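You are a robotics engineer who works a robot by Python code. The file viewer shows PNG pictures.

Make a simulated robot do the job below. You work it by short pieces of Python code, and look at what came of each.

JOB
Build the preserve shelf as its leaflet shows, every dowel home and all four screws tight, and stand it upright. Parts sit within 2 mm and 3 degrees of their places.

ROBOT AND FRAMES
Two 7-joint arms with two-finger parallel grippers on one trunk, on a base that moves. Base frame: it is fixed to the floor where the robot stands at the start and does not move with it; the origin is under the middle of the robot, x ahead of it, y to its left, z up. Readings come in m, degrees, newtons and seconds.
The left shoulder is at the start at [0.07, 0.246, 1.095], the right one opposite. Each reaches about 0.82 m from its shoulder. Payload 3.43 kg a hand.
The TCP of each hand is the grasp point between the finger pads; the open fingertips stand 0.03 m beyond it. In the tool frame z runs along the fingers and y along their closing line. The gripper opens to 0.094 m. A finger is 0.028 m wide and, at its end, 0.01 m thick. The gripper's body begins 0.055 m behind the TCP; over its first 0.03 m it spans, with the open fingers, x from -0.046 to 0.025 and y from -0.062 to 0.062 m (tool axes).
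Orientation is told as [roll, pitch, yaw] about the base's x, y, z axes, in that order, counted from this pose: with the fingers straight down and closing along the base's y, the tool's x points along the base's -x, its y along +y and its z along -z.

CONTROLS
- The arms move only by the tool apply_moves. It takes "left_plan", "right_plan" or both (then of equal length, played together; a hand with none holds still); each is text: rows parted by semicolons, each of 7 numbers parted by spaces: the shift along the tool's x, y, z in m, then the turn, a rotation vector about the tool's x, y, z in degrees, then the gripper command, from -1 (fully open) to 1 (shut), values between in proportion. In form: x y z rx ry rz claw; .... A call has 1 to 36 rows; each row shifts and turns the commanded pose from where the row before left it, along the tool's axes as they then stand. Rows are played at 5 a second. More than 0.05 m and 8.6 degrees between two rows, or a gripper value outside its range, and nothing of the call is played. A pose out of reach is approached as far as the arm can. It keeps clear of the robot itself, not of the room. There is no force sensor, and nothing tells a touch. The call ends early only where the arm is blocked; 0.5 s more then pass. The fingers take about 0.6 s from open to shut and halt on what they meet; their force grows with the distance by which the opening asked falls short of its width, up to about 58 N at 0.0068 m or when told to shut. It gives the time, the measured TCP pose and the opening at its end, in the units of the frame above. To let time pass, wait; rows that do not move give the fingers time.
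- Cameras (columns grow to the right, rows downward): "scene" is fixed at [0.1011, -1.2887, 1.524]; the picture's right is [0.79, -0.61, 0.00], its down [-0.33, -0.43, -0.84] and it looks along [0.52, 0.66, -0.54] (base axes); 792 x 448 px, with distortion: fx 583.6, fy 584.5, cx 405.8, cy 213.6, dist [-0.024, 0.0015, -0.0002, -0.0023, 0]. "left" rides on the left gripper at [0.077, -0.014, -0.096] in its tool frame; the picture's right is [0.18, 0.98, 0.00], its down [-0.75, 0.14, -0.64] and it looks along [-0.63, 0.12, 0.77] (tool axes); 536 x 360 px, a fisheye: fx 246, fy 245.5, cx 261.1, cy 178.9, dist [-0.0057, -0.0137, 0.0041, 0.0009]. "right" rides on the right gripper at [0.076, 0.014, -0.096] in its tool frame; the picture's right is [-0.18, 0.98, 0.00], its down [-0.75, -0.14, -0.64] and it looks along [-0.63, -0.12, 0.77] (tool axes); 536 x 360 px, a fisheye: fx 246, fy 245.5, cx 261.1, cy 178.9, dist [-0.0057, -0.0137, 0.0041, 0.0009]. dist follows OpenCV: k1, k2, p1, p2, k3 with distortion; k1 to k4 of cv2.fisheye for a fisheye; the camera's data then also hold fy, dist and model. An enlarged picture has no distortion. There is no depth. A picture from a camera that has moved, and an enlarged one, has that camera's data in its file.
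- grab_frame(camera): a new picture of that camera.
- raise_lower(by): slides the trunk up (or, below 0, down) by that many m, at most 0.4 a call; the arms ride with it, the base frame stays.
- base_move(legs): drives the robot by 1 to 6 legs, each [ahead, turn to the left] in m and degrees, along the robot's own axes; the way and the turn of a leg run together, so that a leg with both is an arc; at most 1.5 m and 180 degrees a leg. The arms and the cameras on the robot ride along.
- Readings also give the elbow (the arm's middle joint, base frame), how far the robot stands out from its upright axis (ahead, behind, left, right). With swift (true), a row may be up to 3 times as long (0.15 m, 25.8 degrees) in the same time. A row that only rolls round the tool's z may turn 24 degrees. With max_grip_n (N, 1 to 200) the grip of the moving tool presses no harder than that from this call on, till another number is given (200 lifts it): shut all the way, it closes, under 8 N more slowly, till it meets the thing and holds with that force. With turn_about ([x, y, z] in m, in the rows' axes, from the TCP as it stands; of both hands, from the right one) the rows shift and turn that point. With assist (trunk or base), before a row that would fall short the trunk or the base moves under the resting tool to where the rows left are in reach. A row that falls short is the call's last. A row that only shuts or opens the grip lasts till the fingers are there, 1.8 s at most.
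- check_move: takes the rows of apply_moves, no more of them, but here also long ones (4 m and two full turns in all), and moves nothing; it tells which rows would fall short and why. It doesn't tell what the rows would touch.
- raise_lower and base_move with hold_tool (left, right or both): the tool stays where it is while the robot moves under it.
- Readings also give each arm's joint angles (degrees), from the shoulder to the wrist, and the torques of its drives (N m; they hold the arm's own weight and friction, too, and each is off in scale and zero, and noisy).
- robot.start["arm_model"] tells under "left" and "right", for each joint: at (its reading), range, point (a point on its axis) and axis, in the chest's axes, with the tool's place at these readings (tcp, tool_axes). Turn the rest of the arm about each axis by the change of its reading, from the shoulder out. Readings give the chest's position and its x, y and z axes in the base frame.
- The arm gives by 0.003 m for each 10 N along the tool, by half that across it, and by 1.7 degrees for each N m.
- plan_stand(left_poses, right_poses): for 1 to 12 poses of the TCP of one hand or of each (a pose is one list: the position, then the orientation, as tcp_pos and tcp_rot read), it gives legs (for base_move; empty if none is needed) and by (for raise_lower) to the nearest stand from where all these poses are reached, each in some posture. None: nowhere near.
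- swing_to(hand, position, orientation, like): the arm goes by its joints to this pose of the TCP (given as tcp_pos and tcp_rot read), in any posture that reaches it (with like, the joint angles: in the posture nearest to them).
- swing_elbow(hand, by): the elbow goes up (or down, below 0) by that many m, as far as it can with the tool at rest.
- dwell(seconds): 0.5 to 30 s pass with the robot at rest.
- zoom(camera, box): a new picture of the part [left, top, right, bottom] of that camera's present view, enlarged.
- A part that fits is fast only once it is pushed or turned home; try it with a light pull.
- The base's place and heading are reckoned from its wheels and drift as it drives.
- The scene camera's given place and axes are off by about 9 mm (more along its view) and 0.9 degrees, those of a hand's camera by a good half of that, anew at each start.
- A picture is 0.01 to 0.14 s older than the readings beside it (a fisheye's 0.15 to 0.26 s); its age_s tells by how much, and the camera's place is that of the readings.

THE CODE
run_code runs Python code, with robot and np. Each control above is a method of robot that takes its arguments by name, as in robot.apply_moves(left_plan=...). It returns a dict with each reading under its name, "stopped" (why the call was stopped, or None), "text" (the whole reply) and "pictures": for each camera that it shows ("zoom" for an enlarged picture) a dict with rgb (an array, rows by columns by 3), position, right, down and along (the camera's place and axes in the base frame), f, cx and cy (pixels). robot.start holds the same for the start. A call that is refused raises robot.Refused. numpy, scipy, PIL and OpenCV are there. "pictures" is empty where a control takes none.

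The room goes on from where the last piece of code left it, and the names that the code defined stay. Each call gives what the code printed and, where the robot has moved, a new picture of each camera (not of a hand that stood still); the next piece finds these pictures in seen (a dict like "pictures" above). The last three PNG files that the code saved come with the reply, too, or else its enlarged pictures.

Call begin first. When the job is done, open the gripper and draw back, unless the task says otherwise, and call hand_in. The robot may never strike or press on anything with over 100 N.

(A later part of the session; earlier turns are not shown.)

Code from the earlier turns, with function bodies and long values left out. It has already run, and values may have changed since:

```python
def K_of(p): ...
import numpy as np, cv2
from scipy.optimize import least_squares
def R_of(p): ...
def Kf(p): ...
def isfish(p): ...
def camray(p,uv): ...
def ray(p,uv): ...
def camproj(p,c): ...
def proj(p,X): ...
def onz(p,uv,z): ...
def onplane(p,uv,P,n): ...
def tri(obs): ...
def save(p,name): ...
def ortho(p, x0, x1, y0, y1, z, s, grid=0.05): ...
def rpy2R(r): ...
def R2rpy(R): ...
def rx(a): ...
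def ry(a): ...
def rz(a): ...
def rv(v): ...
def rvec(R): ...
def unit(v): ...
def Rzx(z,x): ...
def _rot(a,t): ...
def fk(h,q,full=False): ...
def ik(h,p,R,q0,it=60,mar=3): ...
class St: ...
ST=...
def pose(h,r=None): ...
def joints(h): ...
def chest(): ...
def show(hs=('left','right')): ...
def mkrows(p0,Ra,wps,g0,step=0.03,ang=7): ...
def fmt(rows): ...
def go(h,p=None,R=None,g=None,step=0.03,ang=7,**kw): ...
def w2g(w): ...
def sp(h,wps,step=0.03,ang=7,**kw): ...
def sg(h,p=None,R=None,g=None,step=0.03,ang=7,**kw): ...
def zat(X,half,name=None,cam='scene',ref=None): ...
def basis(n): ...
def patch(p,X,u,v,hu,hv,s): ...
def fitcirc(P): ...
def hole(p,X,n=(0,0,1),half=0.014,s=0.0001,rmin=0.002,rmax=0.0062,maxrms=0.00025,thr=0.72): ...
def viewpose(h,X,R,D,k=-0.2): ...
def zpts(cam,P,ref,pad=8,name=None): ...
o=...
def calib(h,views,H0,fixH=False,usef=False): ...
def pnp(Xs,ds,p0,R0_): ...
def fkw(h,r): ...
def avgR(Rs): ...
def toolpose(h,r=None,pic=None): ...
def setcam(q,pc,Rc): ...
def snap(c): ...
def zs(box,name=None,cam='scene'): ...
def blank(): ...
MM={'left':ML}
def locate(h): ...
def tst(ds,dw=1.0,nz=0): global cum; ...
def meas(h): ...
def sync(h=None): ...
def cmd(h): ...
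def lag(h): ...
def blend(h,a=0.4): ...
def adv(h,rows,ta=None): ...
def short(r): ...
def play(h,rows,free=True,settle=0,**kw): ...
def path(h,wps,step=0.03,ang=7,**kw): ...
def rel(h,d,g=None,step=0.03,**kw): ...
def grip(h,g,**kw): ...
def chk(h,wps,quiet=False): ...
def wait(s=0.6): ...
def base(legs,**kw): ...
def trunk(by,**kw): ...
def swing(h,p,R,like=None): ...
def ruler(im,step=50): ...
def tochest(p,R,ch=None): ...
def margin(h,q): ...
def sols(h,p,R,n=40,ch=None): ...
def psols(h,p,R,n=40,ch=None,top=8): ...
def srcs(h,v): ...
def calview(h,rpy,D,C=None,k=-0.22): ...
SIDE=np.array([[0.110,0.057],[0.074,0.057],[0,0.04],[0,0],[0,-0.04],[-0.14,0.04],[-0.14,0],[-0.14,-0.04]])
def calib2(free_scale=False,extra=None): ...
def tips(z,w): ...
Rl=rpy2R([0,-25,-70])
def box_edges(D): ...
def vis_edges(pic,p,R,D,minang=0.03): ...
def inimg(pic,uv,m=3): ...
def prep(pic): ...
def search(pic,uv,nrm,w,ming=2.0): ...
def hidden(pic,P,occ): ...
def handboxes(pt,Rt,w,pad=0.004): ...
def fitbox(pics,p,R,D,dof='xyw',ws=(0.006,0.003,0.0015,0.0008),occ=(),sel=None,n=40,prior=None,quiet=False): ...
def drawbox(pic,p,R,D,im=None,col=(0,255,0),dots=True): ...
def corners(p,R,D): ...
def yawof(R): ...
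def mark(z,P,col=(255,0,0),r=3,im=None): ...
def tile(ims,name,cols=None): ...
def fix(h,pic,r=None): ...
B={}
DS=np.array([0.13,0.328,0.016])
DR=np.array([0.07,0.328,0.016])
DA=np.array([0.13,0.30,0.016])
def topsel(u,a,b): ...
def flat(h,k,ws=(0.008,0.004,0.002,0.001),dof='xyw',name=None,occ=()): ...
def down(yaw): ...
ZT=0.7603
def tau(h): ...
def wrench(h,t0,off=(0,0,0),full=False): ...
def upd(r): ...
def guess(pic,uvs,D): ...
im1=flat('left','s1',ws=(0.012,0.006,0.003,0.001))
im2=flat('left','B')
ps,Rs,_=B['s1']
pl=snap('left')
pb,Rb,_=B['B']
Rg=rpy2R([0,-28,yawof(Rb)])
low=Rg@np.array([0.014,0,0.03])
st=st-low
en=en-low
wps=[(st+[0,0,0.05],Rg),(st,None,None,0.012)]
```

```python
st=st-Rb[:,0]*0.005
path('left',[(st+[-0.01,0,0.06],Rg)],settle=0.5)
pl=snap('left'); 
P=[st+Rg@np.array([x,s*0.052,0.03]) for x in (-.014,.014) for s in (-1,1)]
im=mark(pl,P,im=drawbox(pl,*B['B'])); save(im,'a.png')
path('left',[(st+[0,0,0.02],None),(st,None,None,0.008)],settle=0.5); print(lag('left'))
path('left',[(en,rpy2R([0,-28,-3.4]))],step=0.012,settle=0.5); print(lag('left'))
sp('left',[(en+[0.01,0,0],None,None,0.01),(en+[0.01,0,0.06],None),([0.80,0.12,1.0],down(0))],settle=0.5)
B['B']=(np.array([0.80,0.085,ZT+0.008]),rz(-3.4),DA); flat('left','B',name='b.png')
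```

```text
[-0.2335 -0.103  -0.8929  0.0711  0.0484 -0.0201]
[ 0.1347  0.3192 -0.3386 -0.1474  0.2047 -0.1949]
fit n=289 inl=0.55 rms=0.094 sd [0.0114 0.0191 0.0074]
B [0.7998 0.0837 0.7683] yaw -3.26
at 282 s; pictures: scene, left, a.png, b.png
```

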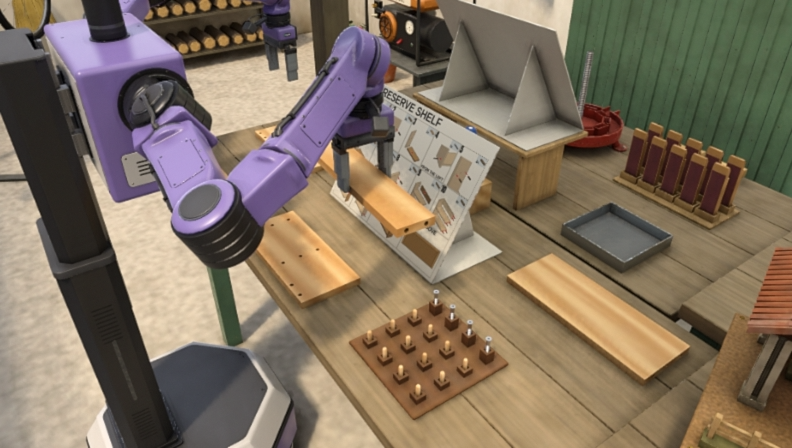

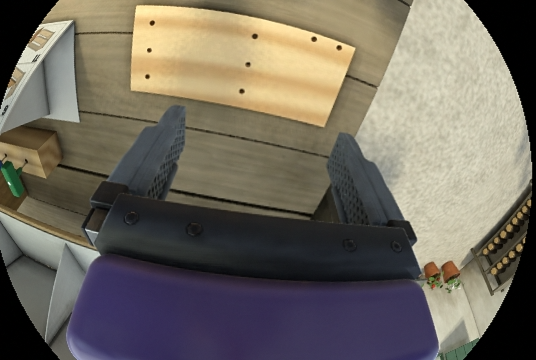

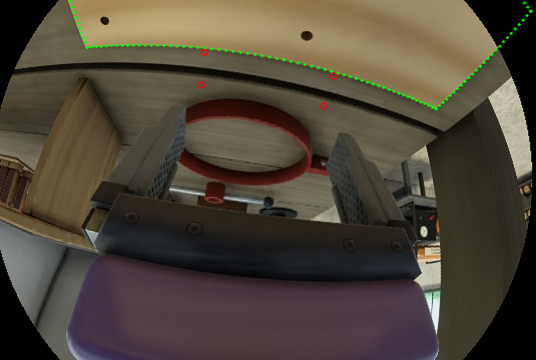

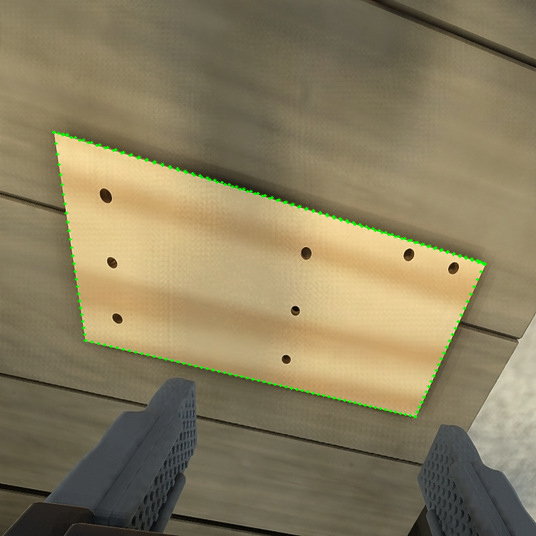

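```python
sg('left',[0.66,0.45,1.02],down(0))
tg=np.array([0.653,0.085,ZT+0.0335])
wps=[([0.62,-0.42,0.93],None),([0.65,-0.2,0.88],down(86.6)),(tg+[0,0,0.05],None)]
ok=chk('right',wps+[(tg,None)])
if ok:
    path('right',wps,settle=0.5); t0=tau('right')
    go('right',tg+[0,0,0.001],step=0.01,settle=0.5,free=False); print(wrench('right',t0),lag('right'))
show()
```

```text
every row is in reach
[ 3.7682 -1.0915 -4.9815] [-1.1491 -0.1277 -1.8634  0.0797 -0.0194  0.2916]
left [0.6619, 0.4514, 1.0204] [0.2, 0.1, -0.1] w 0.0941 q [123.5, 106.9, 77.5, 102.8, -37.5, -144.8, 56.3] el [0.3483, 0.4146, 1.0908]
right [0.6539, 0.0846, 0.7965] [-0.1, 0.0, 86.4] w 0.0698 q [71.7, -21.9, 81.3, 64.9, -75.1, -97.8, 29.9] el [0.6039, -0.2401, 1.0412]
base [0.3008, -0.1144, -2.7] chest [0.2972, -0.1152, 1.1291] t 293.4
at 293 s; pictures: scene, right, left
```

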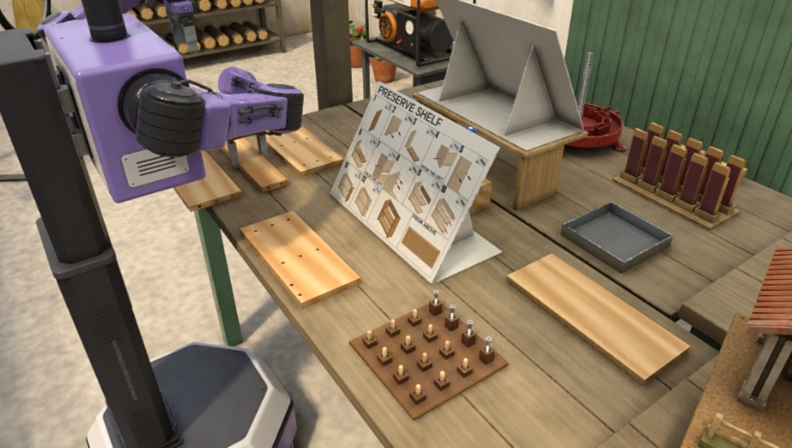

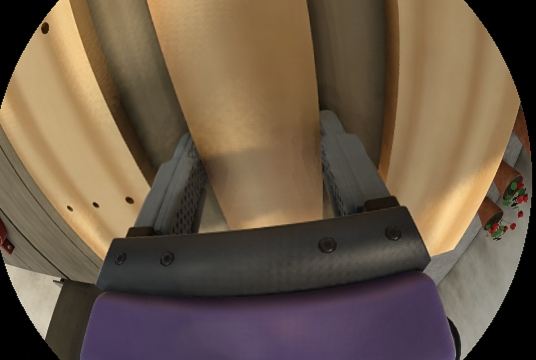

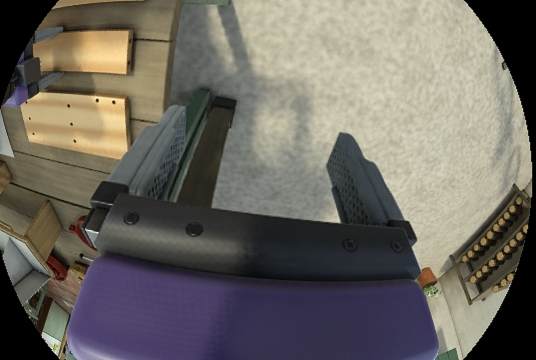

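```python
rel('right',[0,0,-0.003],free=False,settle=0.5); print(meas('right')[0],lag('right'))
grip('right',w2g(0.09),settle=0.5)
sp('right',[(cmd('right')[0]+[0,0,0.05],None,None,0.015),([0.64,-0.2,0.92],down(45)),([0.64,-0.42,0.98],down(0))],settle=0.5)
B['rail']=(np.array([0.654,0.0846,ZT+0.008]),rz(-3.4),DR)
show()
```

```text
[0.6539 0.0856 0.7939] [-0.9365 -0.6476 -2.0914  0.1367 -0.0374  0.2778]
left [0.6618, 0.4511, 1.0206] [0.2, 0.1, -0.1] w 0.0941 q [122.7, 106.7, 78.3, 102.7, -37.3, -144.7, 56.2] el [0.3466, 0.4148, 1.0924]
right [0.639, -0.4178, 0.9818] [0.0, 0.1, 0.0] w 0.0895 q [109.3, 83.6, 79.1, 135.7, -43.9, -115.8, 88.0] el [0.402, -0.6495, 1.1432]
base [0.3008, -0.1144, -2.7] chest [0.2972, -0.1163, 1.1282] t 301.3
at 301 s; pictures: scene, right
```

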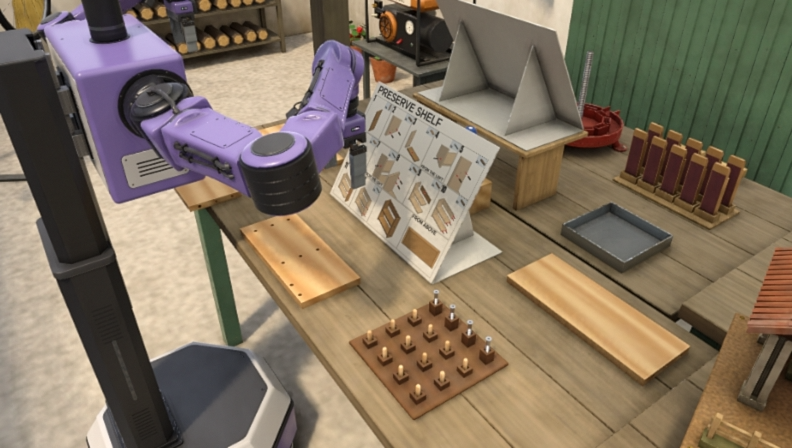

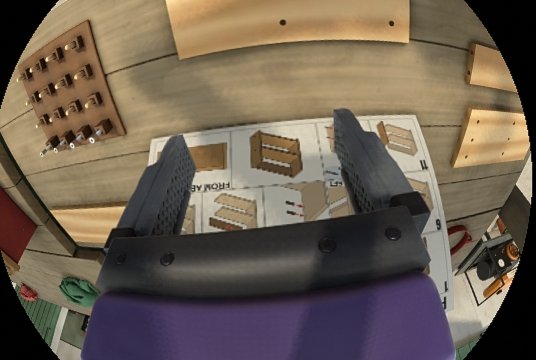

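```python
trunk(-0.03)
sg('left',[0.72,0.25,1.02],down(0))
base([[-0.12,0]])
x,y,_=chest()[0]; hd=ST.r['robot x, y, heading'][2]; tx,ty=0.06,-0.42
ang=np.degrees(np.arctan2(y-ty,x-tx)); dist=np.hypot(x-tx,y-ty); print(ang,dist)
base([[0,float(ang-hd)],[-float(dist),0],[0,float(-3.4-ang)]])
show()
```

```text
chest [0.2969, -0.1167, 1.101]
base [0.1751, -0.1096, -2.3] out [0.458, 0.272, 0.599, 0.598]
69.55953162872179 0.33072384250307685
base [0.0634, -0.4278, -4.6] out [0.459, 0.272, 0.599, 0.598]
left [0.4973, -0.0765, 1.0203] [-0.1, 0.2, -1.8] w 0.0941 q [121.2, 85.3, 76.2, 116.5, -31.3, -132.0, 83.2] el [0.2184, 0.0925, 1.1221]
right [0.3938, -0.7421, 0.9518] [0.1, 0.1, -1.8] w 0.0895 q [103.1, 83.9, 84.9, 135.8, -44.6, -116.1, 88.1] el [0.1499, -0.969, 1.1108]
base [0.0634, -0.4278, -4.6] chest [0.0624, -0.4289, 1.1005] t 316.8
at 317 s; pictures: scene, right, left
```

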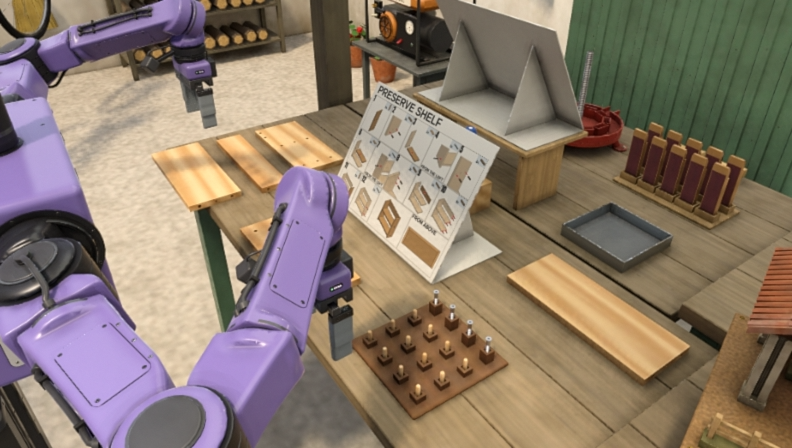

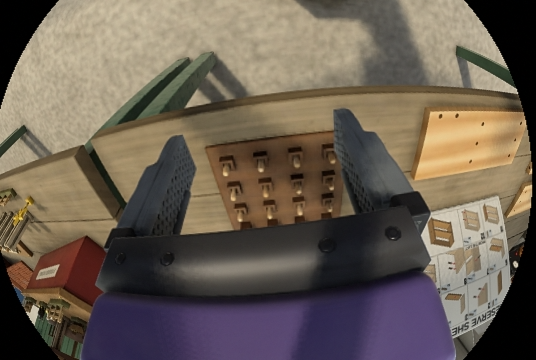

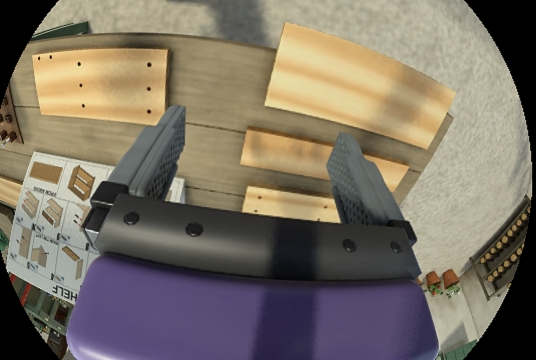

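```python
ims=[flat('left','s1',ws=(0.015,0.008,0.004,0.002,0.001)),flat('left','rail',ws=(0.015,0.008,0.004,0.002,0.001)),flat('left','A',ws=(0.015,0.008,0.004,0.002,0.001))]
tile(ims,'c.png')
sg('right',[0.47,-0.76,0.87],rpy2R([0,-25,-3]),settle=0.5)
pr=snap('right'); zt1=zpts('right',[[0.49,-0.65,0.77],[0.48,-0.85,0.77],[0.67,-0.66,0.82],[0.67,-0.84,0.82]],pr,5); 
sg('right',[0.60,-0.76,0.96],rpy2R([0,0,-3]),settle=0.5)
pr=snap('right'); zt2=zpts('right',[[0.49,-0.65,0.77],[0.48,-0.85,0.77],[0.67,-0.66,0.82],[0.67,-0.84,0.82]],pr,5); 
tile([ruler(cv2.resize(z['rgb'],None,fx=1.5,fy=1.5,interpolation=cv2.INTER_CUBIC)) for z in (zt1,zt2)],'a.png')
save(ortho(zt2,0.46,0.72,-0.88,-0.62,ZT+0.004,0.0003,0.02),'b.png')
```

```text
fit n=287 inl=0.58 rms=0.156 sd [0.0232 0.0363 0.0128]
s1 [0.5082 0.1052 0.7683] yaw -3.21 
fit n=164 inl=1.00 rms=0.065 sd [0.0091 0.0118 0.0047]
rail [0.6547 0.079  0.7683] yaw -3.53 
fit n=265 inl=1.00 rms=0.048 sd [0.0038 0.0086 0.0026]
A [ 0.5474 -0.3666  0.7683] yaw -2.87
at 321 s; pictures: scene, right, c.png, a.png, b.png
```

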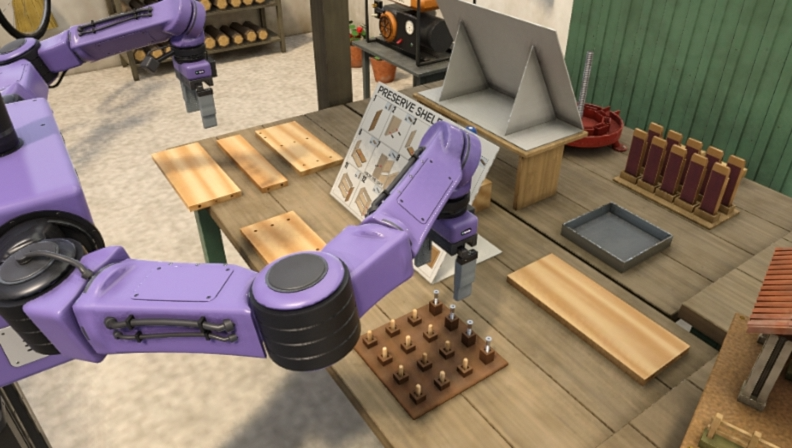

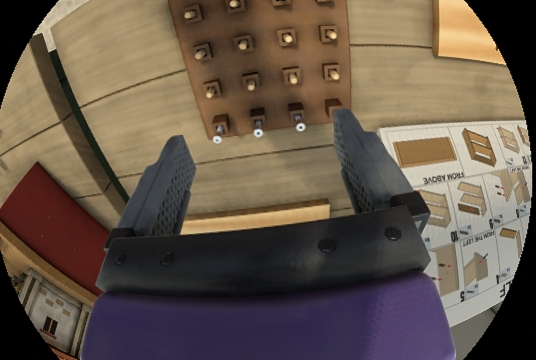

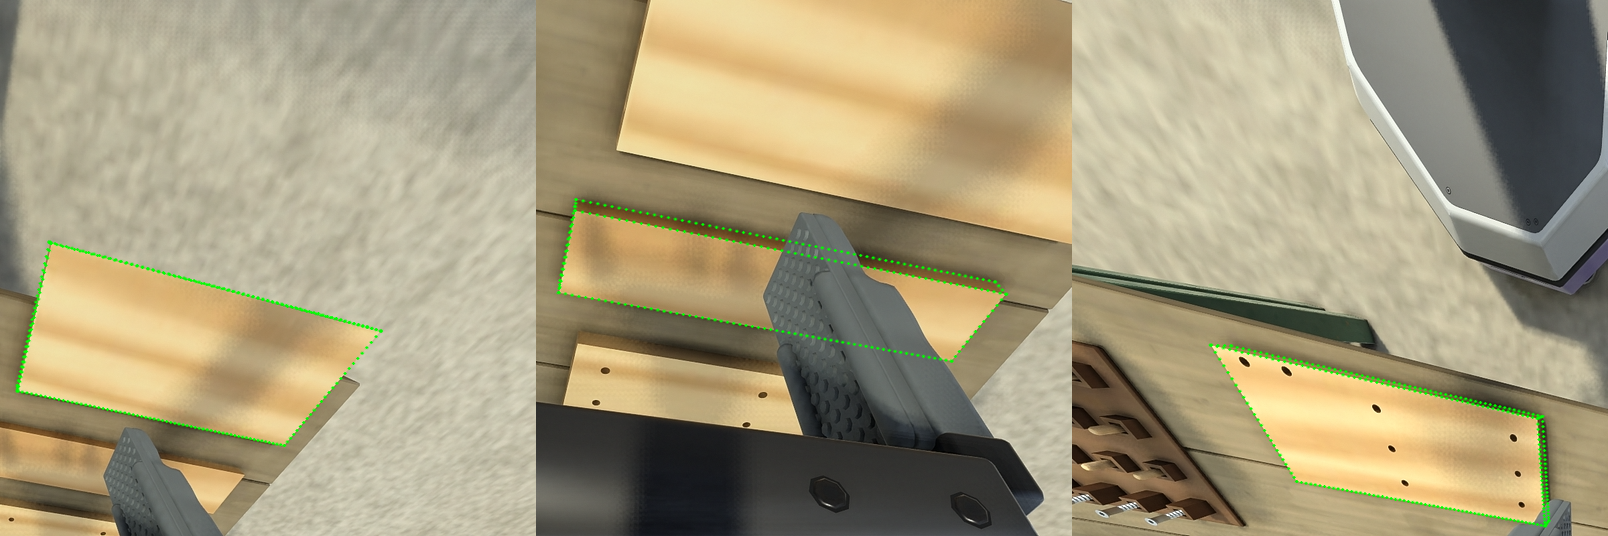

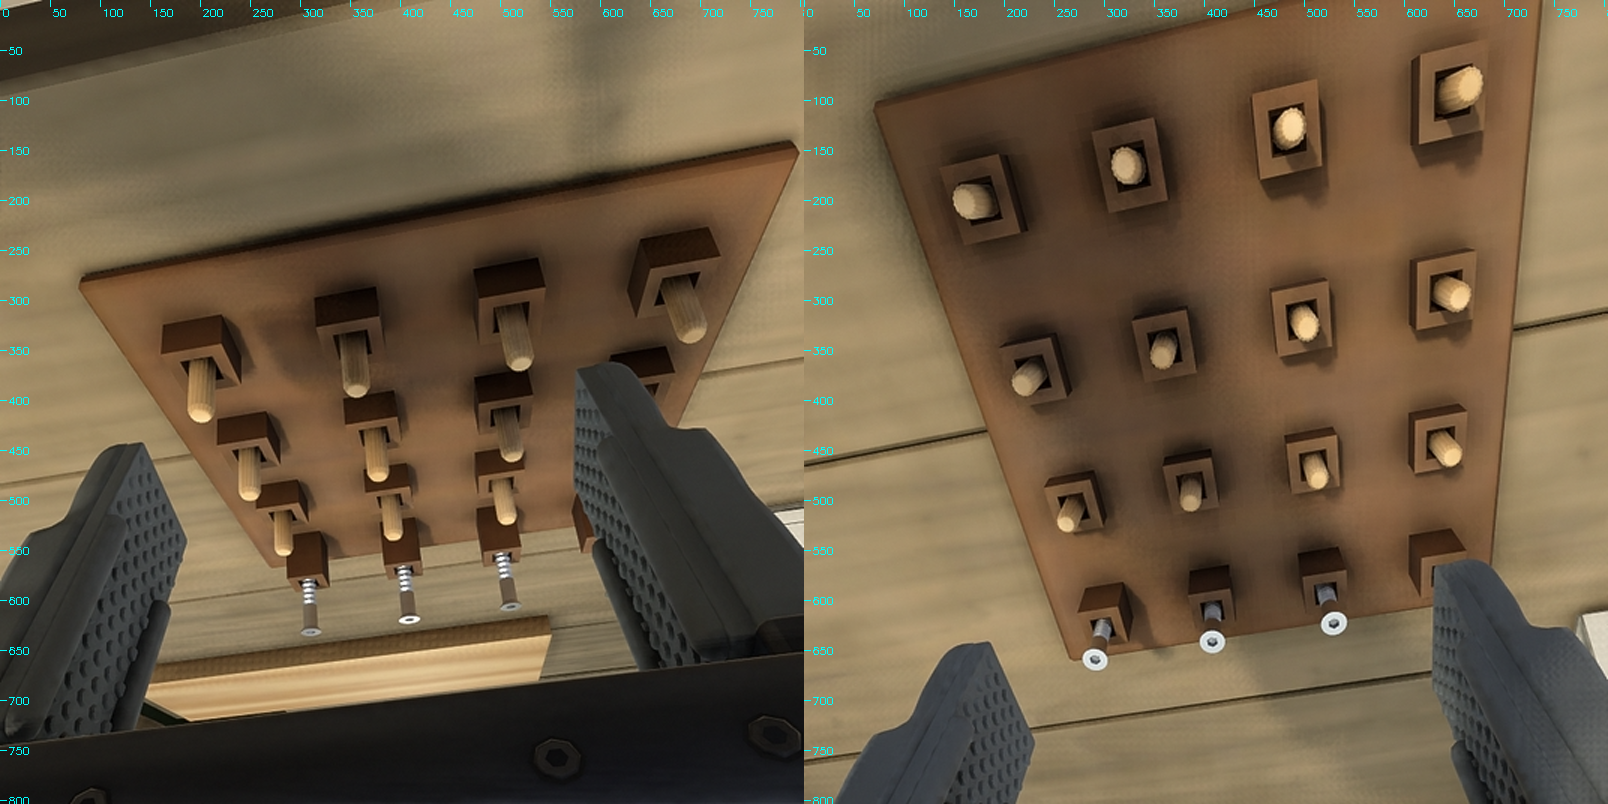

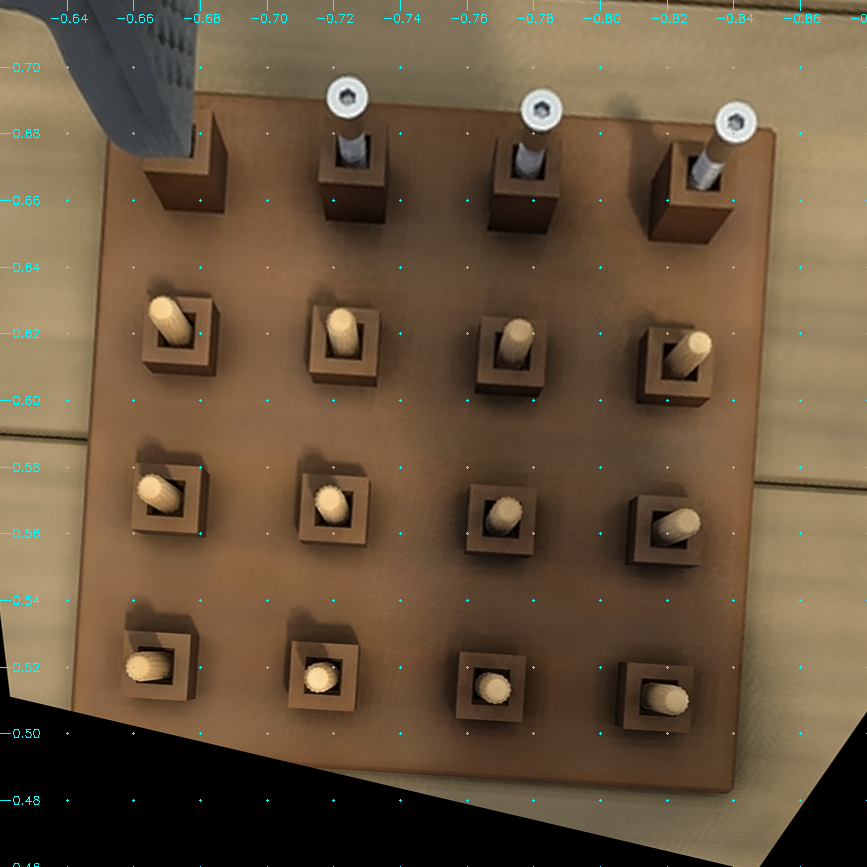

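```python
f15=lambda u,o=0:((u[0]-o+.5)/1.5-.5,(u[1]+.5)/1.5-.5)
obs=[((0,3),(201,414),(968,201)),((0,2),(356,389),(1127,165)),((0,1),(519,362),(1291,125)),((0,0),(691,334),(1468,84)),((2,3),(284,551),(1068,522)),((2,2),(393,535),(1190,501)),((2,1),(506,519),(1317,479)),((3,3),(311,632),(1095,659)),((3,2),(410,619),(1212,641)),((3,1),(511,606),(1334,623))]
PT=[]
for ij,a_,b_ in obs:
    X,e=tri([(zt1,f15(a_)),(zt2,f15(b_,804))]); PT.append(X); print(ij,X,'%.2f'%(e[0]*1000))
print('socket corner dowel',tri([(zt1,f15((545,285))),(zt2,f15((1318,80),804))]),'screw socket',tri([(zt1,f15((421,570))),(zt2,f15((1234,617),804))]))
PT=np.array(PT); IJ=np.array([o[0] for o in obs])
s=least_squares(lambda x:((rz(x[2])[:2,:2]@(IJ*[1,-1]*x[3]).T).T+x[:2]-PT[:,:2]).ravel(),[0.52,-0.67,-3,0.05]); print(s.x,np.abs(s.fun).max())
TR=dict(o=s.x[:2].copy(),yaw=s.x[2],zd=PT[:7,2].mean(),zs=PT[7:,2].mean()); print(TR)
```

```text
(0, 3) [ 0.5113 -0.8139  0.7954] 0.90
(0, 2) [ 0.5146 -0.7662  0.7954] 0.96
(0, 1) [ 0.5172 -0.7188  0.7956] 0.54
(0, 0) [ 0.5203 -0.671   0.7957] 0.55
(2, 3) [ 0.6067 -0.8199  0.7959] 0.72
(2, 2) [ 0.6101 -0.7725  0.7954] 0.59
(2, 1) [ 0.6132 -0.725   0.7953] 0.49
(3, 3) [ 0.655  -0.8233  0.8165] 0.42
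(3, 2) [ 0.6581 -0.7753  0.8163] 0.23
(3, 1) [ 0.6616 -0.7274  0.816 ] 0.40
socket corner dowel (array([ 0.5091, -0.7081,  0.777 ]), [0.000609796967636695, 0.0006097969676367362]) screw socket (array([ 0.6639, -0.7674,  0.7892]), [0.0005472365487729764, 0.0005472365487730424])
[ 0.5205 -0.6707 -3.619   0.0479] 0.0005868040351090231
{'o': array([ 0.5205, -0.6707]), 'yaw': np.float64(-3.618974644748747), 'zd': np.float64(0.7955238288142724), 'zs': np.float64(0.816248475980876)}
at 321 s; pictures: none, as the robot has not moved
```

```python
lib11='''
from scipy.spatial import ConvexHull
TIP=0.029
def slot(i,j): return np.r_[TR['o']+rz(TR['yaw'])[:2,:2]@np.array([i,-j])*0.048,TR['zd'] if i<3 else TR['zs']]
DOW=[(0.0030,0),(0.004,0.0018),(0.004,0.0282),(0.0030,0.030)]
def rev_pts(p,ax,prof,n=48):
    u,v=basis(ax); th=np.linspace(0,2*np.pi,n,endpoint=False)
    return np.concatenate([p+np.array(ax)*s+r*(np.cos(th)[:,None]*u+np.sin(th)[:,None]*v) for r,s in prof])
def rev_sil(pic,p,ax,prof,step=3.0):
    P=rev_pts(p,ax,prof); uv=proj(pic,P); hv=ConvexHull(uv).vertices; out=[];nr=[]
    for a,b in zip(hv,np.roll(hv,-1)):
        d=uv[b]-uv[a]; L=np.linalg.norm(d); k=max(1,int(L/step))
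        for t in (np.arange(k)+0.5)/k: out.append(P[a]+(P[b]-P[a])*t); nr.append([d[1]/L,-d[0]/L])
    return np.array(out),np.array(nr)
def fitrev(pics,p,ax,prof,dirs,rots=(),srange=(-1,1),ws=(0.0015,0.0008,0.0004),occ=(),quiet=False,prior=None,hand=True,piv=0.0,ming=2.0):
    p=np.array(p,float);ax=unit(ax);nd=len(dirs);dirs=np.array(dirs,float).reshape(-1,3);rots=np.array(rots,float).reshape(-1,3); tot=np.zeros(nd+len(rots))
    for wm in list(ws)+[ws[-1]]:
        M=[]
        for pic in pics:
            oc=list(occ)+(handboxes(pic['tp'],pic['tR'],pic.get('w',0.094),0.0003) if ('tp' in pic and hand) else [])
            P,nr=rev_sil(pic,p,ax,prof); uv=proj(pic,P); s=(P-p)@ax
            ok=inimg(pic,uv)&(s>=srange[0])&(s<=srange[1])&~hidden(pic,P,oc); P,nr,uv=P[ok],nr[ok],uv[ok]
            if len(P)==0: continue
            sc=1/np.linalg.norm(camray(pic,uv+nr)-camray(pic,uv),axis=1)/np.linalg.norm(P-pic['position'],axis=1)
            off,ok,g=search(pic,uv,nr,max(1.5,wm*np.median(sc)),ming)
            M.append((pic,P[ok],(uv+nr*off[:,None])[ok],nr[ok],sc[ok]))
        c=p+ax*piv
        def tf(x): return x[:nd]@dirs*1e-3,(rv(x[nd:]@rots) if len(rots) else np.eye(3))
        def res(x):
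            t,Q=tf(x); E=[((proj(pic,c+t+(P-c)@Q.T)-q)*nr).sum(1)/sc*1000 for pic,P,q,nr,sc in M]
            if prior is not None: E.append((tot+x)/np.array(prior)*0.3)
            return np.concatenate(E)
        s=least_squares(res,np.zeros(nd+len(rots)),loss='cauchy',f_scale=wm*1000/4); t,Q=tf(s.x); tot+=s.x; p=c+t+Q@(p-c); ax=Q@ax
    e=s.fun; inl=np.abs(e)<0.2; ST.fit=(len(e),inl.mean())
    if not quiet: print('rev n=%d inl=%.2f rms=%.3f'%(len(e),inl.mean(),e[inl].std()),'moved',tot)
    return p,ax
def drawrev(pic,p,ax,prof,im=None,col=(0,255,0)):
    im=np.ascontiguousarray(pic['rgb']).copy() if im is None else im
    for u in proj(pic,rev_sil(pic,p,ax,prof,7)[0]):
        if np.abs(u).max()<3000: cv2.circle(im,(int(round(u[0]*16)),int(round(u[1]*16))),12,col,-1,cv2.LINE_AA,4)
    return im
def campic(h):
    q=dict(robot.start['pictures'][h])
    if h=='scene': return fix('scene',q)
    pt,Rt=meas(h); M=MM[h]; q['tp']=pt;q['tR']=Rt; return setcam(q,pt+Rt@M[1,:3],Rt@rv(M[1,3:]))
def zq(h,X,half=30,name=None): return zat(X,half,name,h,campic(h))
def intool(pic,X): return pic['tR'].T@(np.array(X)-pic['tp'])
EX,EY,EZ=np.eye(3)
'''
open('lib11.py','w').write(lib11); exec(lib11)
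X=slot(0,0); Rd=down(-3.6)
sp('right',[(X+[0,0,0.07],Rd,w2g(0.028)),(X+[0,0,TIP+0.004],None,None,0.015)],settle=0.6)
z=zq('right',X,34)
p_,ax=fitrev([z],X,-EZ,DOW,[EX,EY],srange=(-1,0.014))
print(p_-X,intool(z,p_),ST.r['right_width'])
tile([z['rgb'],drawrev(z,p_,ax,DOW)],'a.png')
```

```text
rev n=72 inl=1.00 rms=0.049 moved [1.1767 0.0734]
[0.0012 0.0001 0.    ] [-0.0005 -0.0002  0.0345] 0.0277
at 324 s; pictures: scene, right, a.png
```

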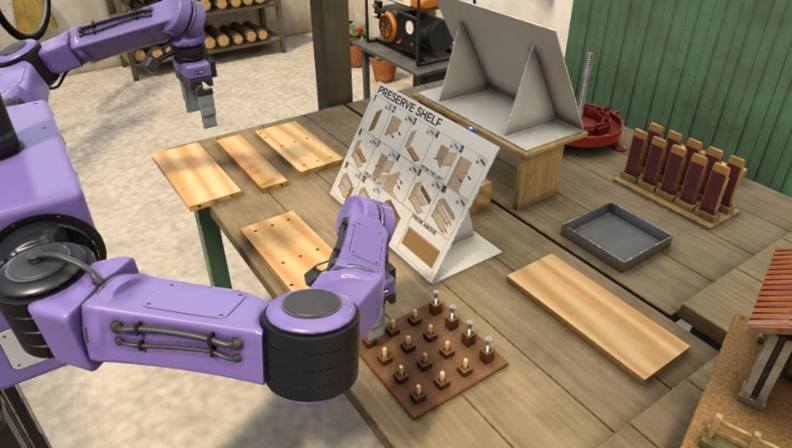

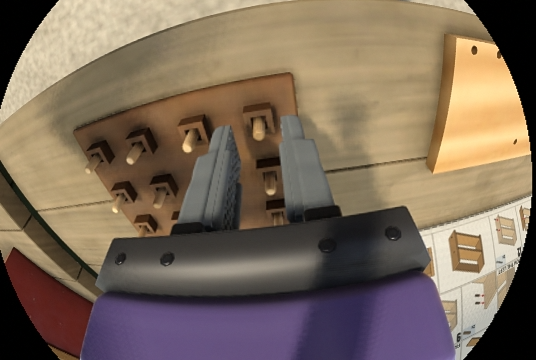

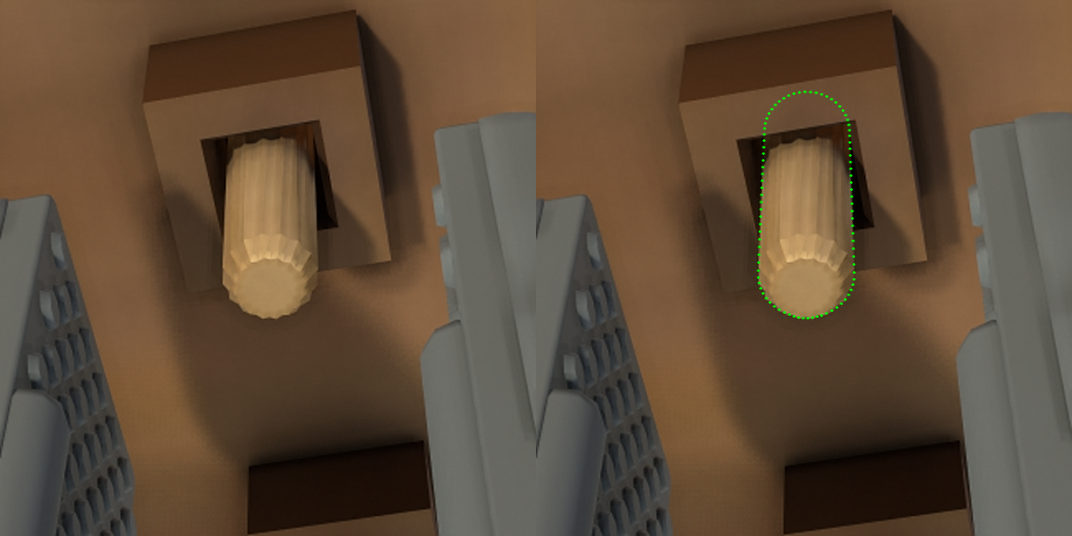

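```python
t=intool(z,p_); dv=z['tR']@np.array([t[0],t[1],t[2]-(TIP-0.013)])
rel('right',dv,step=0.008,settle=0.5,free=False)
z=zq('right',p_,34); p2,_=fitrev([z],p_,-EZ,DOW,[EX,EY],srange=(-1,0.014)); print('before',intool(z,p2))
grip('right',1,settle=0.5); print(ST.r['right_width'])
zin=z['tR'].T@(p2-z['tp'])
rel('right',[0,0,0.04],step=0.008,settle=0.6)
pt,Rt=meas('right'); z=zq('right',pt+Rt@[0,0,0.03],34)
pd=z['tp']+z['tR']@np.array([zin[0],0,zin[2]])
tile([z['rgb'],drawrev(z,pd,z['tR'][:,2],DOW)],'a.png')
zs([340,290,440,370],'b.png')
```

```text
rev n=96 inl=0.89 rms=0.042 moved [-0.3311 -0.1077]
before [0.0006 0.0008 0.0152]
0.0059
at 329 s; pictures: scene, right, a.png, b.png
```

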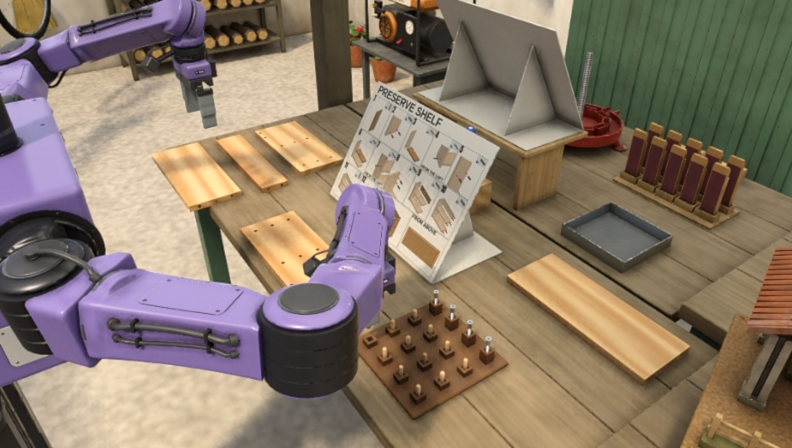

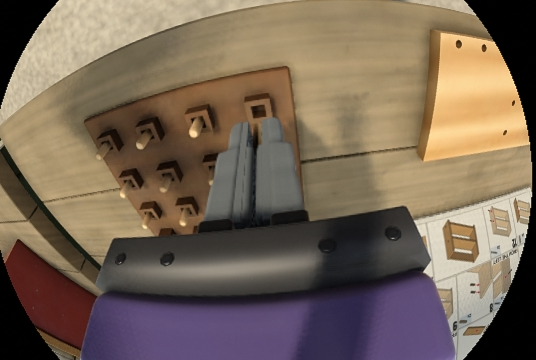

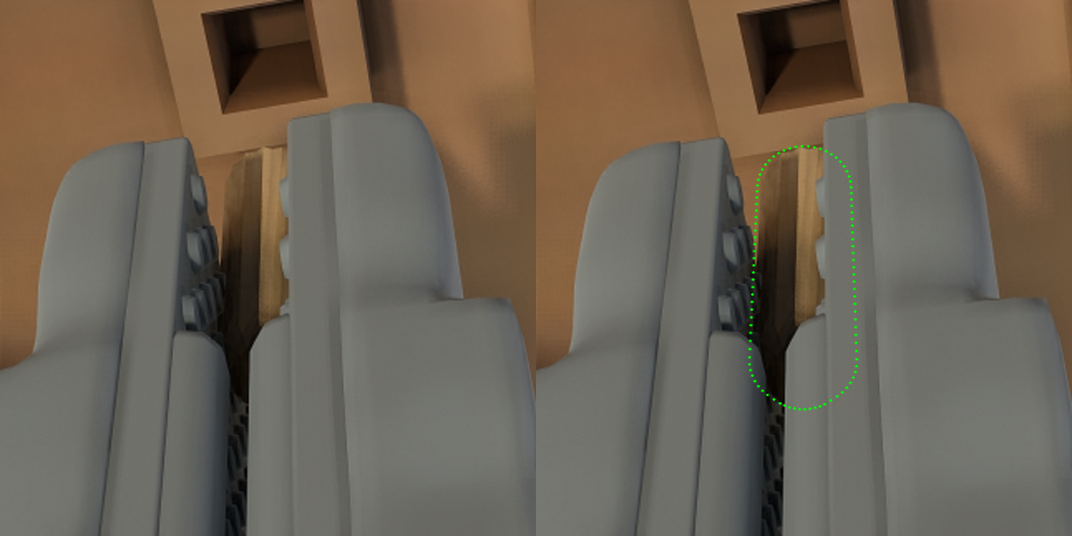

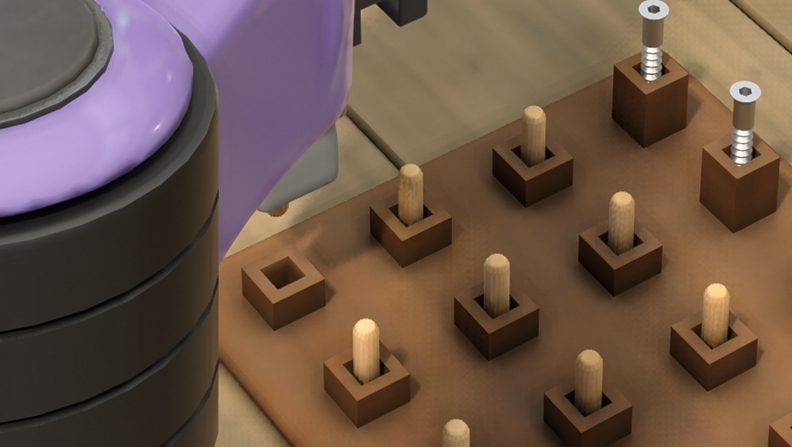

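```python
lib12='''
def sideholes(p,R,top=1):
    # A lying inside-up: local y points to the bottom end, local x to the front edge
    return np.array([p+R@np.array([-b,-(a+0.018),0.008]) for a,b in SIDE])
'''
open('lib12.py','w').write(lib12); exec(lib12)
HA=sideholes(*B['A'][:2]); print(HA)
DIN=np.array([zin[0],0,zin[2]+0.030])   # dowel's lower end in the tool frame
def over(X,R,tip,hgt): return np.array(X)+[0,0,hgt]-R@tip
Rd=down(-3)
sp('right',[(cmd('right')[0]+[0,0,0.03],None),(over(HA[7],Rd,DIN,0.06),Rd),(over(HA[7],Rd,DIN,0.025),Rd)],settle=0.6)
Rl=rpy2R([0,-45,-90]); pl_=np.array([HA[6][0]-0.0,HA[6][1]+0.135,0.83])
psols('left',pl_,Rl,20,top=3)
sp('left',[(pl_+[0,0.03,0.1],Rl),(pl_,Rl)],settle=0.6)
zr=zq('right',HA[7],34); o=hole(zr,HA[7],half=0.008); print(o['X'],o['r'],intool(zr,o['X']))
zl=zq('left',HA[7]+[0,0,0.02],36)
pd=zr['tp']+zr['tR']@(DIN-[0,0,0.03])
tile([mark(zr,[o['X']]),mark(zl,[o['X']],im=drawrev(zl,pd,zr['tR'][:,2],DOW))],'a.png'); show()
```

```text
[[ 0.4841 -0.4916  0.7763]
 [ 0.4859 -0.4556  0.7763]
 [ 0.5066 -0.3826  0.7763]
 [ 0.5465 -0.3846  0.7763]
 [ 0.5865 -0.3866  0.7763]
 [ 0.5136 -0.2427  0.7763]
 [ 0.5535 -0.2447  0.7763]
 [ 0.5935 -0.2467  0.7763]]
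right hand would fall short: row 10, 11 (row 10: joint 2 at its end (1 is at the shoulder); short by 0.048 m and 0.0 degrees; no clear posture reaches the last pose from here; it does with the base 0.2 m ahead and 0.0 to the left; it does with the tool turned by [20.0, -22.0, 0.0] degrees about the base axes; with assist the robot looks for a place from which the rows are in reach)
Traceback (most recent call last):
  File "code47", line 11, in <module>
    sp('right',[(cmd('right')[0]+[0,0,0.03],None),(over(HA[7],Rd,DIN,0.06),Rd),(over(HA[7],Rd,DIN,0.025),Rd)],settle=0.6)
    ~~^^^^^^^^^^^^^^^^^^^^^^^^^^^^^^^^^^^^^^^^^^^^^^^^^^^^^^^^^^^^^^^^^^^^^^^^^^^^^^^^^^^^^^^^^^^^^^^^^^^^^^^^^^^^^^^^^^^
RuntimeError: not in reach
at 329 s; pictures: scene
```

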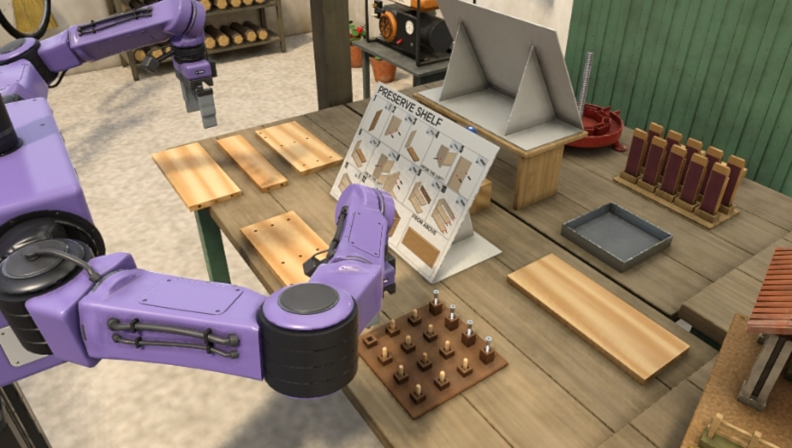

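```python
rel('right',[0,0,0.04])
base([[0,3.0],[0.10,0]])
im=flat('left','A',ws=(0.012,0.006,0.003,0.001))
HA=sideholes(*B['A'][:2])
sp('right',[(over(HA[7],Rd,DIN,0.07),Rd),(over(HA[7],Rd,DIN,0.025),Rd)],settle=0.6)
Rl=rpy2R([0,-45,-90]); pl_=np.array([HA[6][0]-0.0,HA[6][1]+0.135,0.83])
psols('left',pl_,Rl,20,top=3)
sp('left',[(pl_+[0,0.05,0.12],Rl),(pl_,Rl)],settle=0.6)
zr=zq('right',HA[7],34); o=hole(zr,HA[7],half=0.008); print(o['X'],o['r'],intool(zr,o['X']))
zl=zq('left',HA[7]+[0,0,0.02],36)
pd=zr['tp']+zr['tR']@(DIN-[0,0,0.03])
tile([mark(zr,[o['X']]),mark(zl,[o['X']],im=drawrev(zl,pd,zr['tR'][:,2],DOW))],'a.png'); show()
```

```text
base [0.1698, -0.4314, -1.8] out [0.533, 0.272, 0.599, 0.532]
fit n=314 inl=0.80 rms=0.191 sd [0.0229 0.043  0.0149]
A [ 0.5479 -0.3678  0.7683] yaw -2.88 
[ 35  96 120 112 -26 -68 -76] marg 27 elbow [0.08 0.54 0.01]
[ 130   12  -32  112   83  -81 -147] marg 25 elbow [0.3  0.32 0.16]
[ 135   19  -28  112 -149   73   -6] marg 15 elbow [0.28 0.36 0.17]
[ 0.5947 -0.2474  0.7763] 0.003971192099343864 [-0.0016 -0.0008  0.0708]
left [0.5556, -0.1107, 0.8304] [0.0, -45.0, -89.9] w 0.0941 q [117.2, 97.2, 42.9, 112.0, -31.9, -75.5, -67.8] el [0.246, 0.1027, 1.07]
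right [0.5926, -0.2465, 0.8468] [-0.1, 0.0, -3.3] w 0.0059 q [92.7, -20.3, 75.5, 60.0, -52.1, -93.3, 108.4] el [0.4942, -0.5605, 1.0997]
base [0.1698, -0.4314, -1.8] chest [0.1646, -0.4309, 1.0966] t 341.6
at 342 s; pictures: scene, right, left, a.png
```

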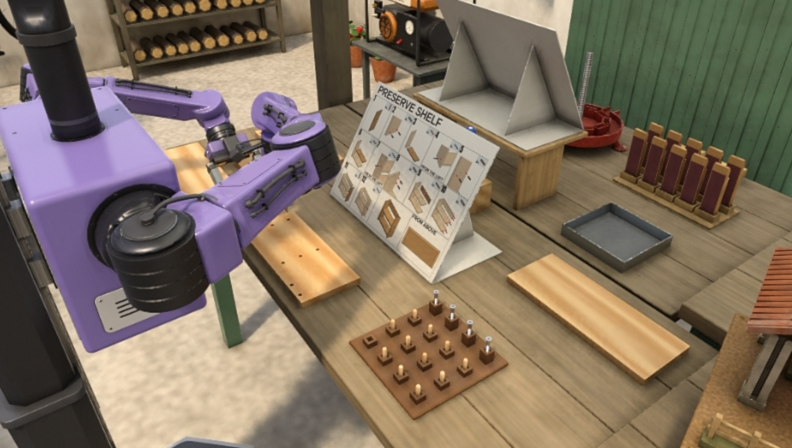

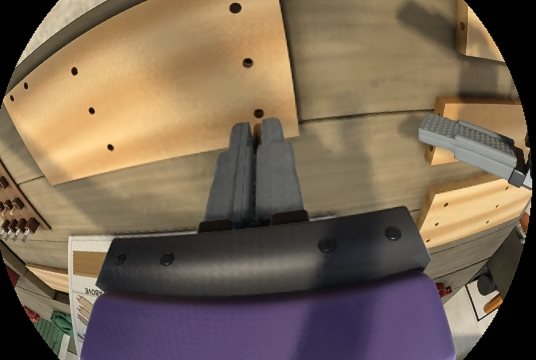

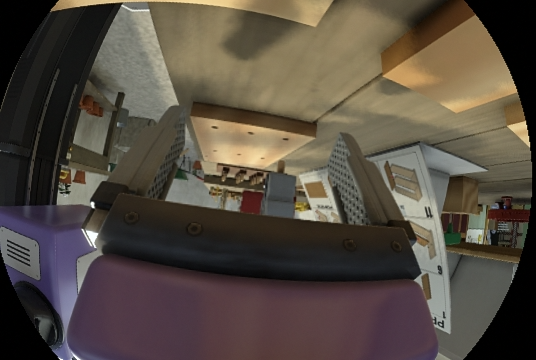

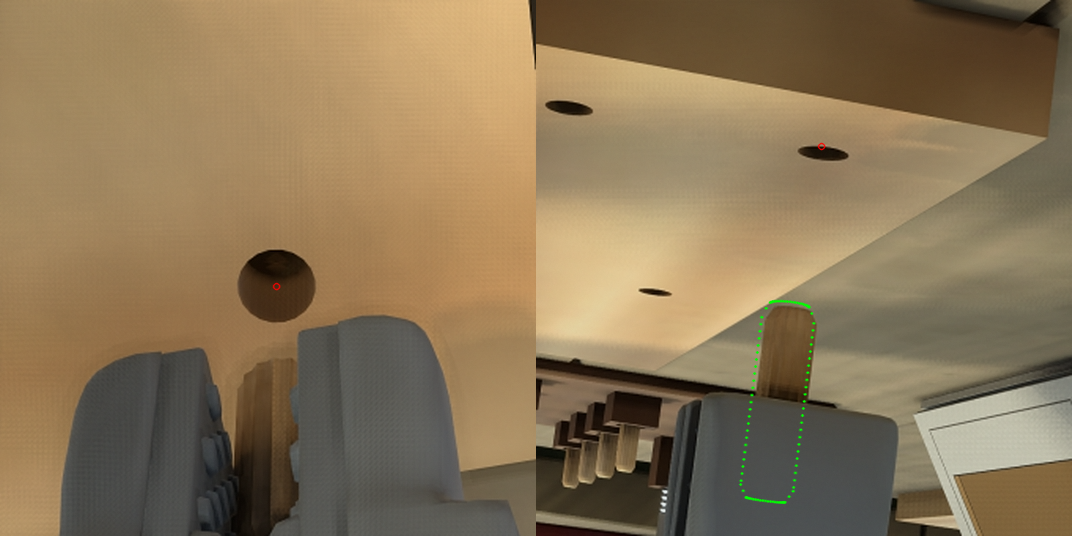

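```python
lib13='''
def pnp2(Xs,ds,p0,R0_,sp=0.5,sr=0.1,si=0.05,about=None):
    about=p0 if about is None else about
    def ap(x): Q=rv(x[3:]); return about+x[:3]*.001+Q@(p0-about),Q@R0_
    def res(x):
        p,R=ap(x); return np.concatenate([np.cross(R.T@(X-p),d)*1000/si for X,d in zip(Xs,ds)]+[x[:3]/sp,x[3:]/sr])
    s=least_squares(res,np.zeros(6),loss='soft_l1',f_scale=3); ST.pnp=(s.x,np.abs(s.fun[:-6]).max()*si); return ap(s.x)
def visible(pic,X,occ=(),m=8,rad=0.005):
    P=np.array([X+rad*d for d in (EX,-EX,EY,-EY)]); c=(P-pic['position'])@R_of(pic)
    if (c[:,2]<0.02).any(): return False
    uv=proj(pic,P); ok=inimg(pic,uv,m)
    if isfish(pic): ok&=np.linalg.norm(uv-[pic['cx'],pic['cy']],axis=1)<235
    oc=list(occ)+(handboxes(pic['tp'],pic['tR'],pic.get('w',0.094),0.001) if 'tp' in pic else [])
    return bool(ok.all() and not hidden(pic,P,oc).any())
def refpic(h): q=campic(h); q['w']=ST.r[h+'_width'] if h!='scene' else 0; return q
def locholes(h,Hs,occ=(),n=(0,0,1),groups=None,sp=(1.5,1.5,0.5),half=0.008,quiet=True):
    ref=refpic(h); Hs=np.array(Hs); vis=[i for i in range(len(Hs)) if visible(ref,Hs[i],occ)]
    Xs=[];ds=[];z=None;uv=proj(ref,Hs); left=list(vis); ST.zz=[]
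    while left:
        g=[i for i in left if np.abs(uv[i]-uv[left[0]]).max()<75]; left=[i for i in left if i not in g]
        z=zpts(h,Hs[g],ref,22); ST.zz.append(z)
        for i in g:
            o=hole(z,Hs[i],n,half=half)
            if o: Xs.append(Hs[i]);ds.append(o['d'])
    if not Xs: return None
    pc,Rc=pnp2(Xs,ds,z['position'],R_of(z),np.array(sp),0.1,about=z['tp'])
    M=MM[h]; Rt=Rc@rv(M[1,3:]).T
    if not quiet: print('holes',len(Xs),'of',len(vis),'corr',ST.pnp[0],'maxres %.2f'%ST.pnp[1])
    return pc-Rt@M[1,:3],Rt
def servo(h,Hs,X,tip,hgt,occ=(),tol=0.00035,it=6,Rwant=None):
    for k in range(it):
        pt,Rt=locholes(h,Hs,occ,quiet=k>0); e=np.array(X)+[0,0,hgt]-(pt+Rt@tip); print(' err',e*1000)
        if np.linalg.norm(e[:2])<tol and abs(e[2])<0.0012: break
        if k<it-1: rel(h,e*(1 if k==0 else 0.8),step=0.008,free=False,settle=0.6)
    return e
'''
open('lib13.py','w').write(lib13); exec(lib13)
# board pose from its holes as the right camera sees them
pt,Rt=locholes('right',HA,quiet=False,sp=(3,3,1))
e=servo('right',HA,HA[7],DIN,0.002)
zl=zq('left',HA[7]+[0,0,0.008],22)
zr=zq('right',HA[7],34)
tile([zr['rgb'],zl['rgb']],'a.png')
```

```text
holes 4 of 4 corr [-0.2038 -0.7916 -1.1462  0.0208  0.0258  0.1061] maxres 0.01
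holes 4 of 4 corr [-0.2505 -0.829  -0.9858  0.0736  0.013   0.1171] maxres 0.01
 err [  1.636   -0.824  -22.6101]
 err [-1.2982  0.9431 -0.2503]
 err [-0.7043  0.1324 -0.1363]
 err [-0.0691  0.6775  0.2435]
 err [-0.1298  0.6856  0.2258]
 err [ 0.5088 -0.2448 -0.6562]
at 347 s; pictures: scene, right, a.png
```

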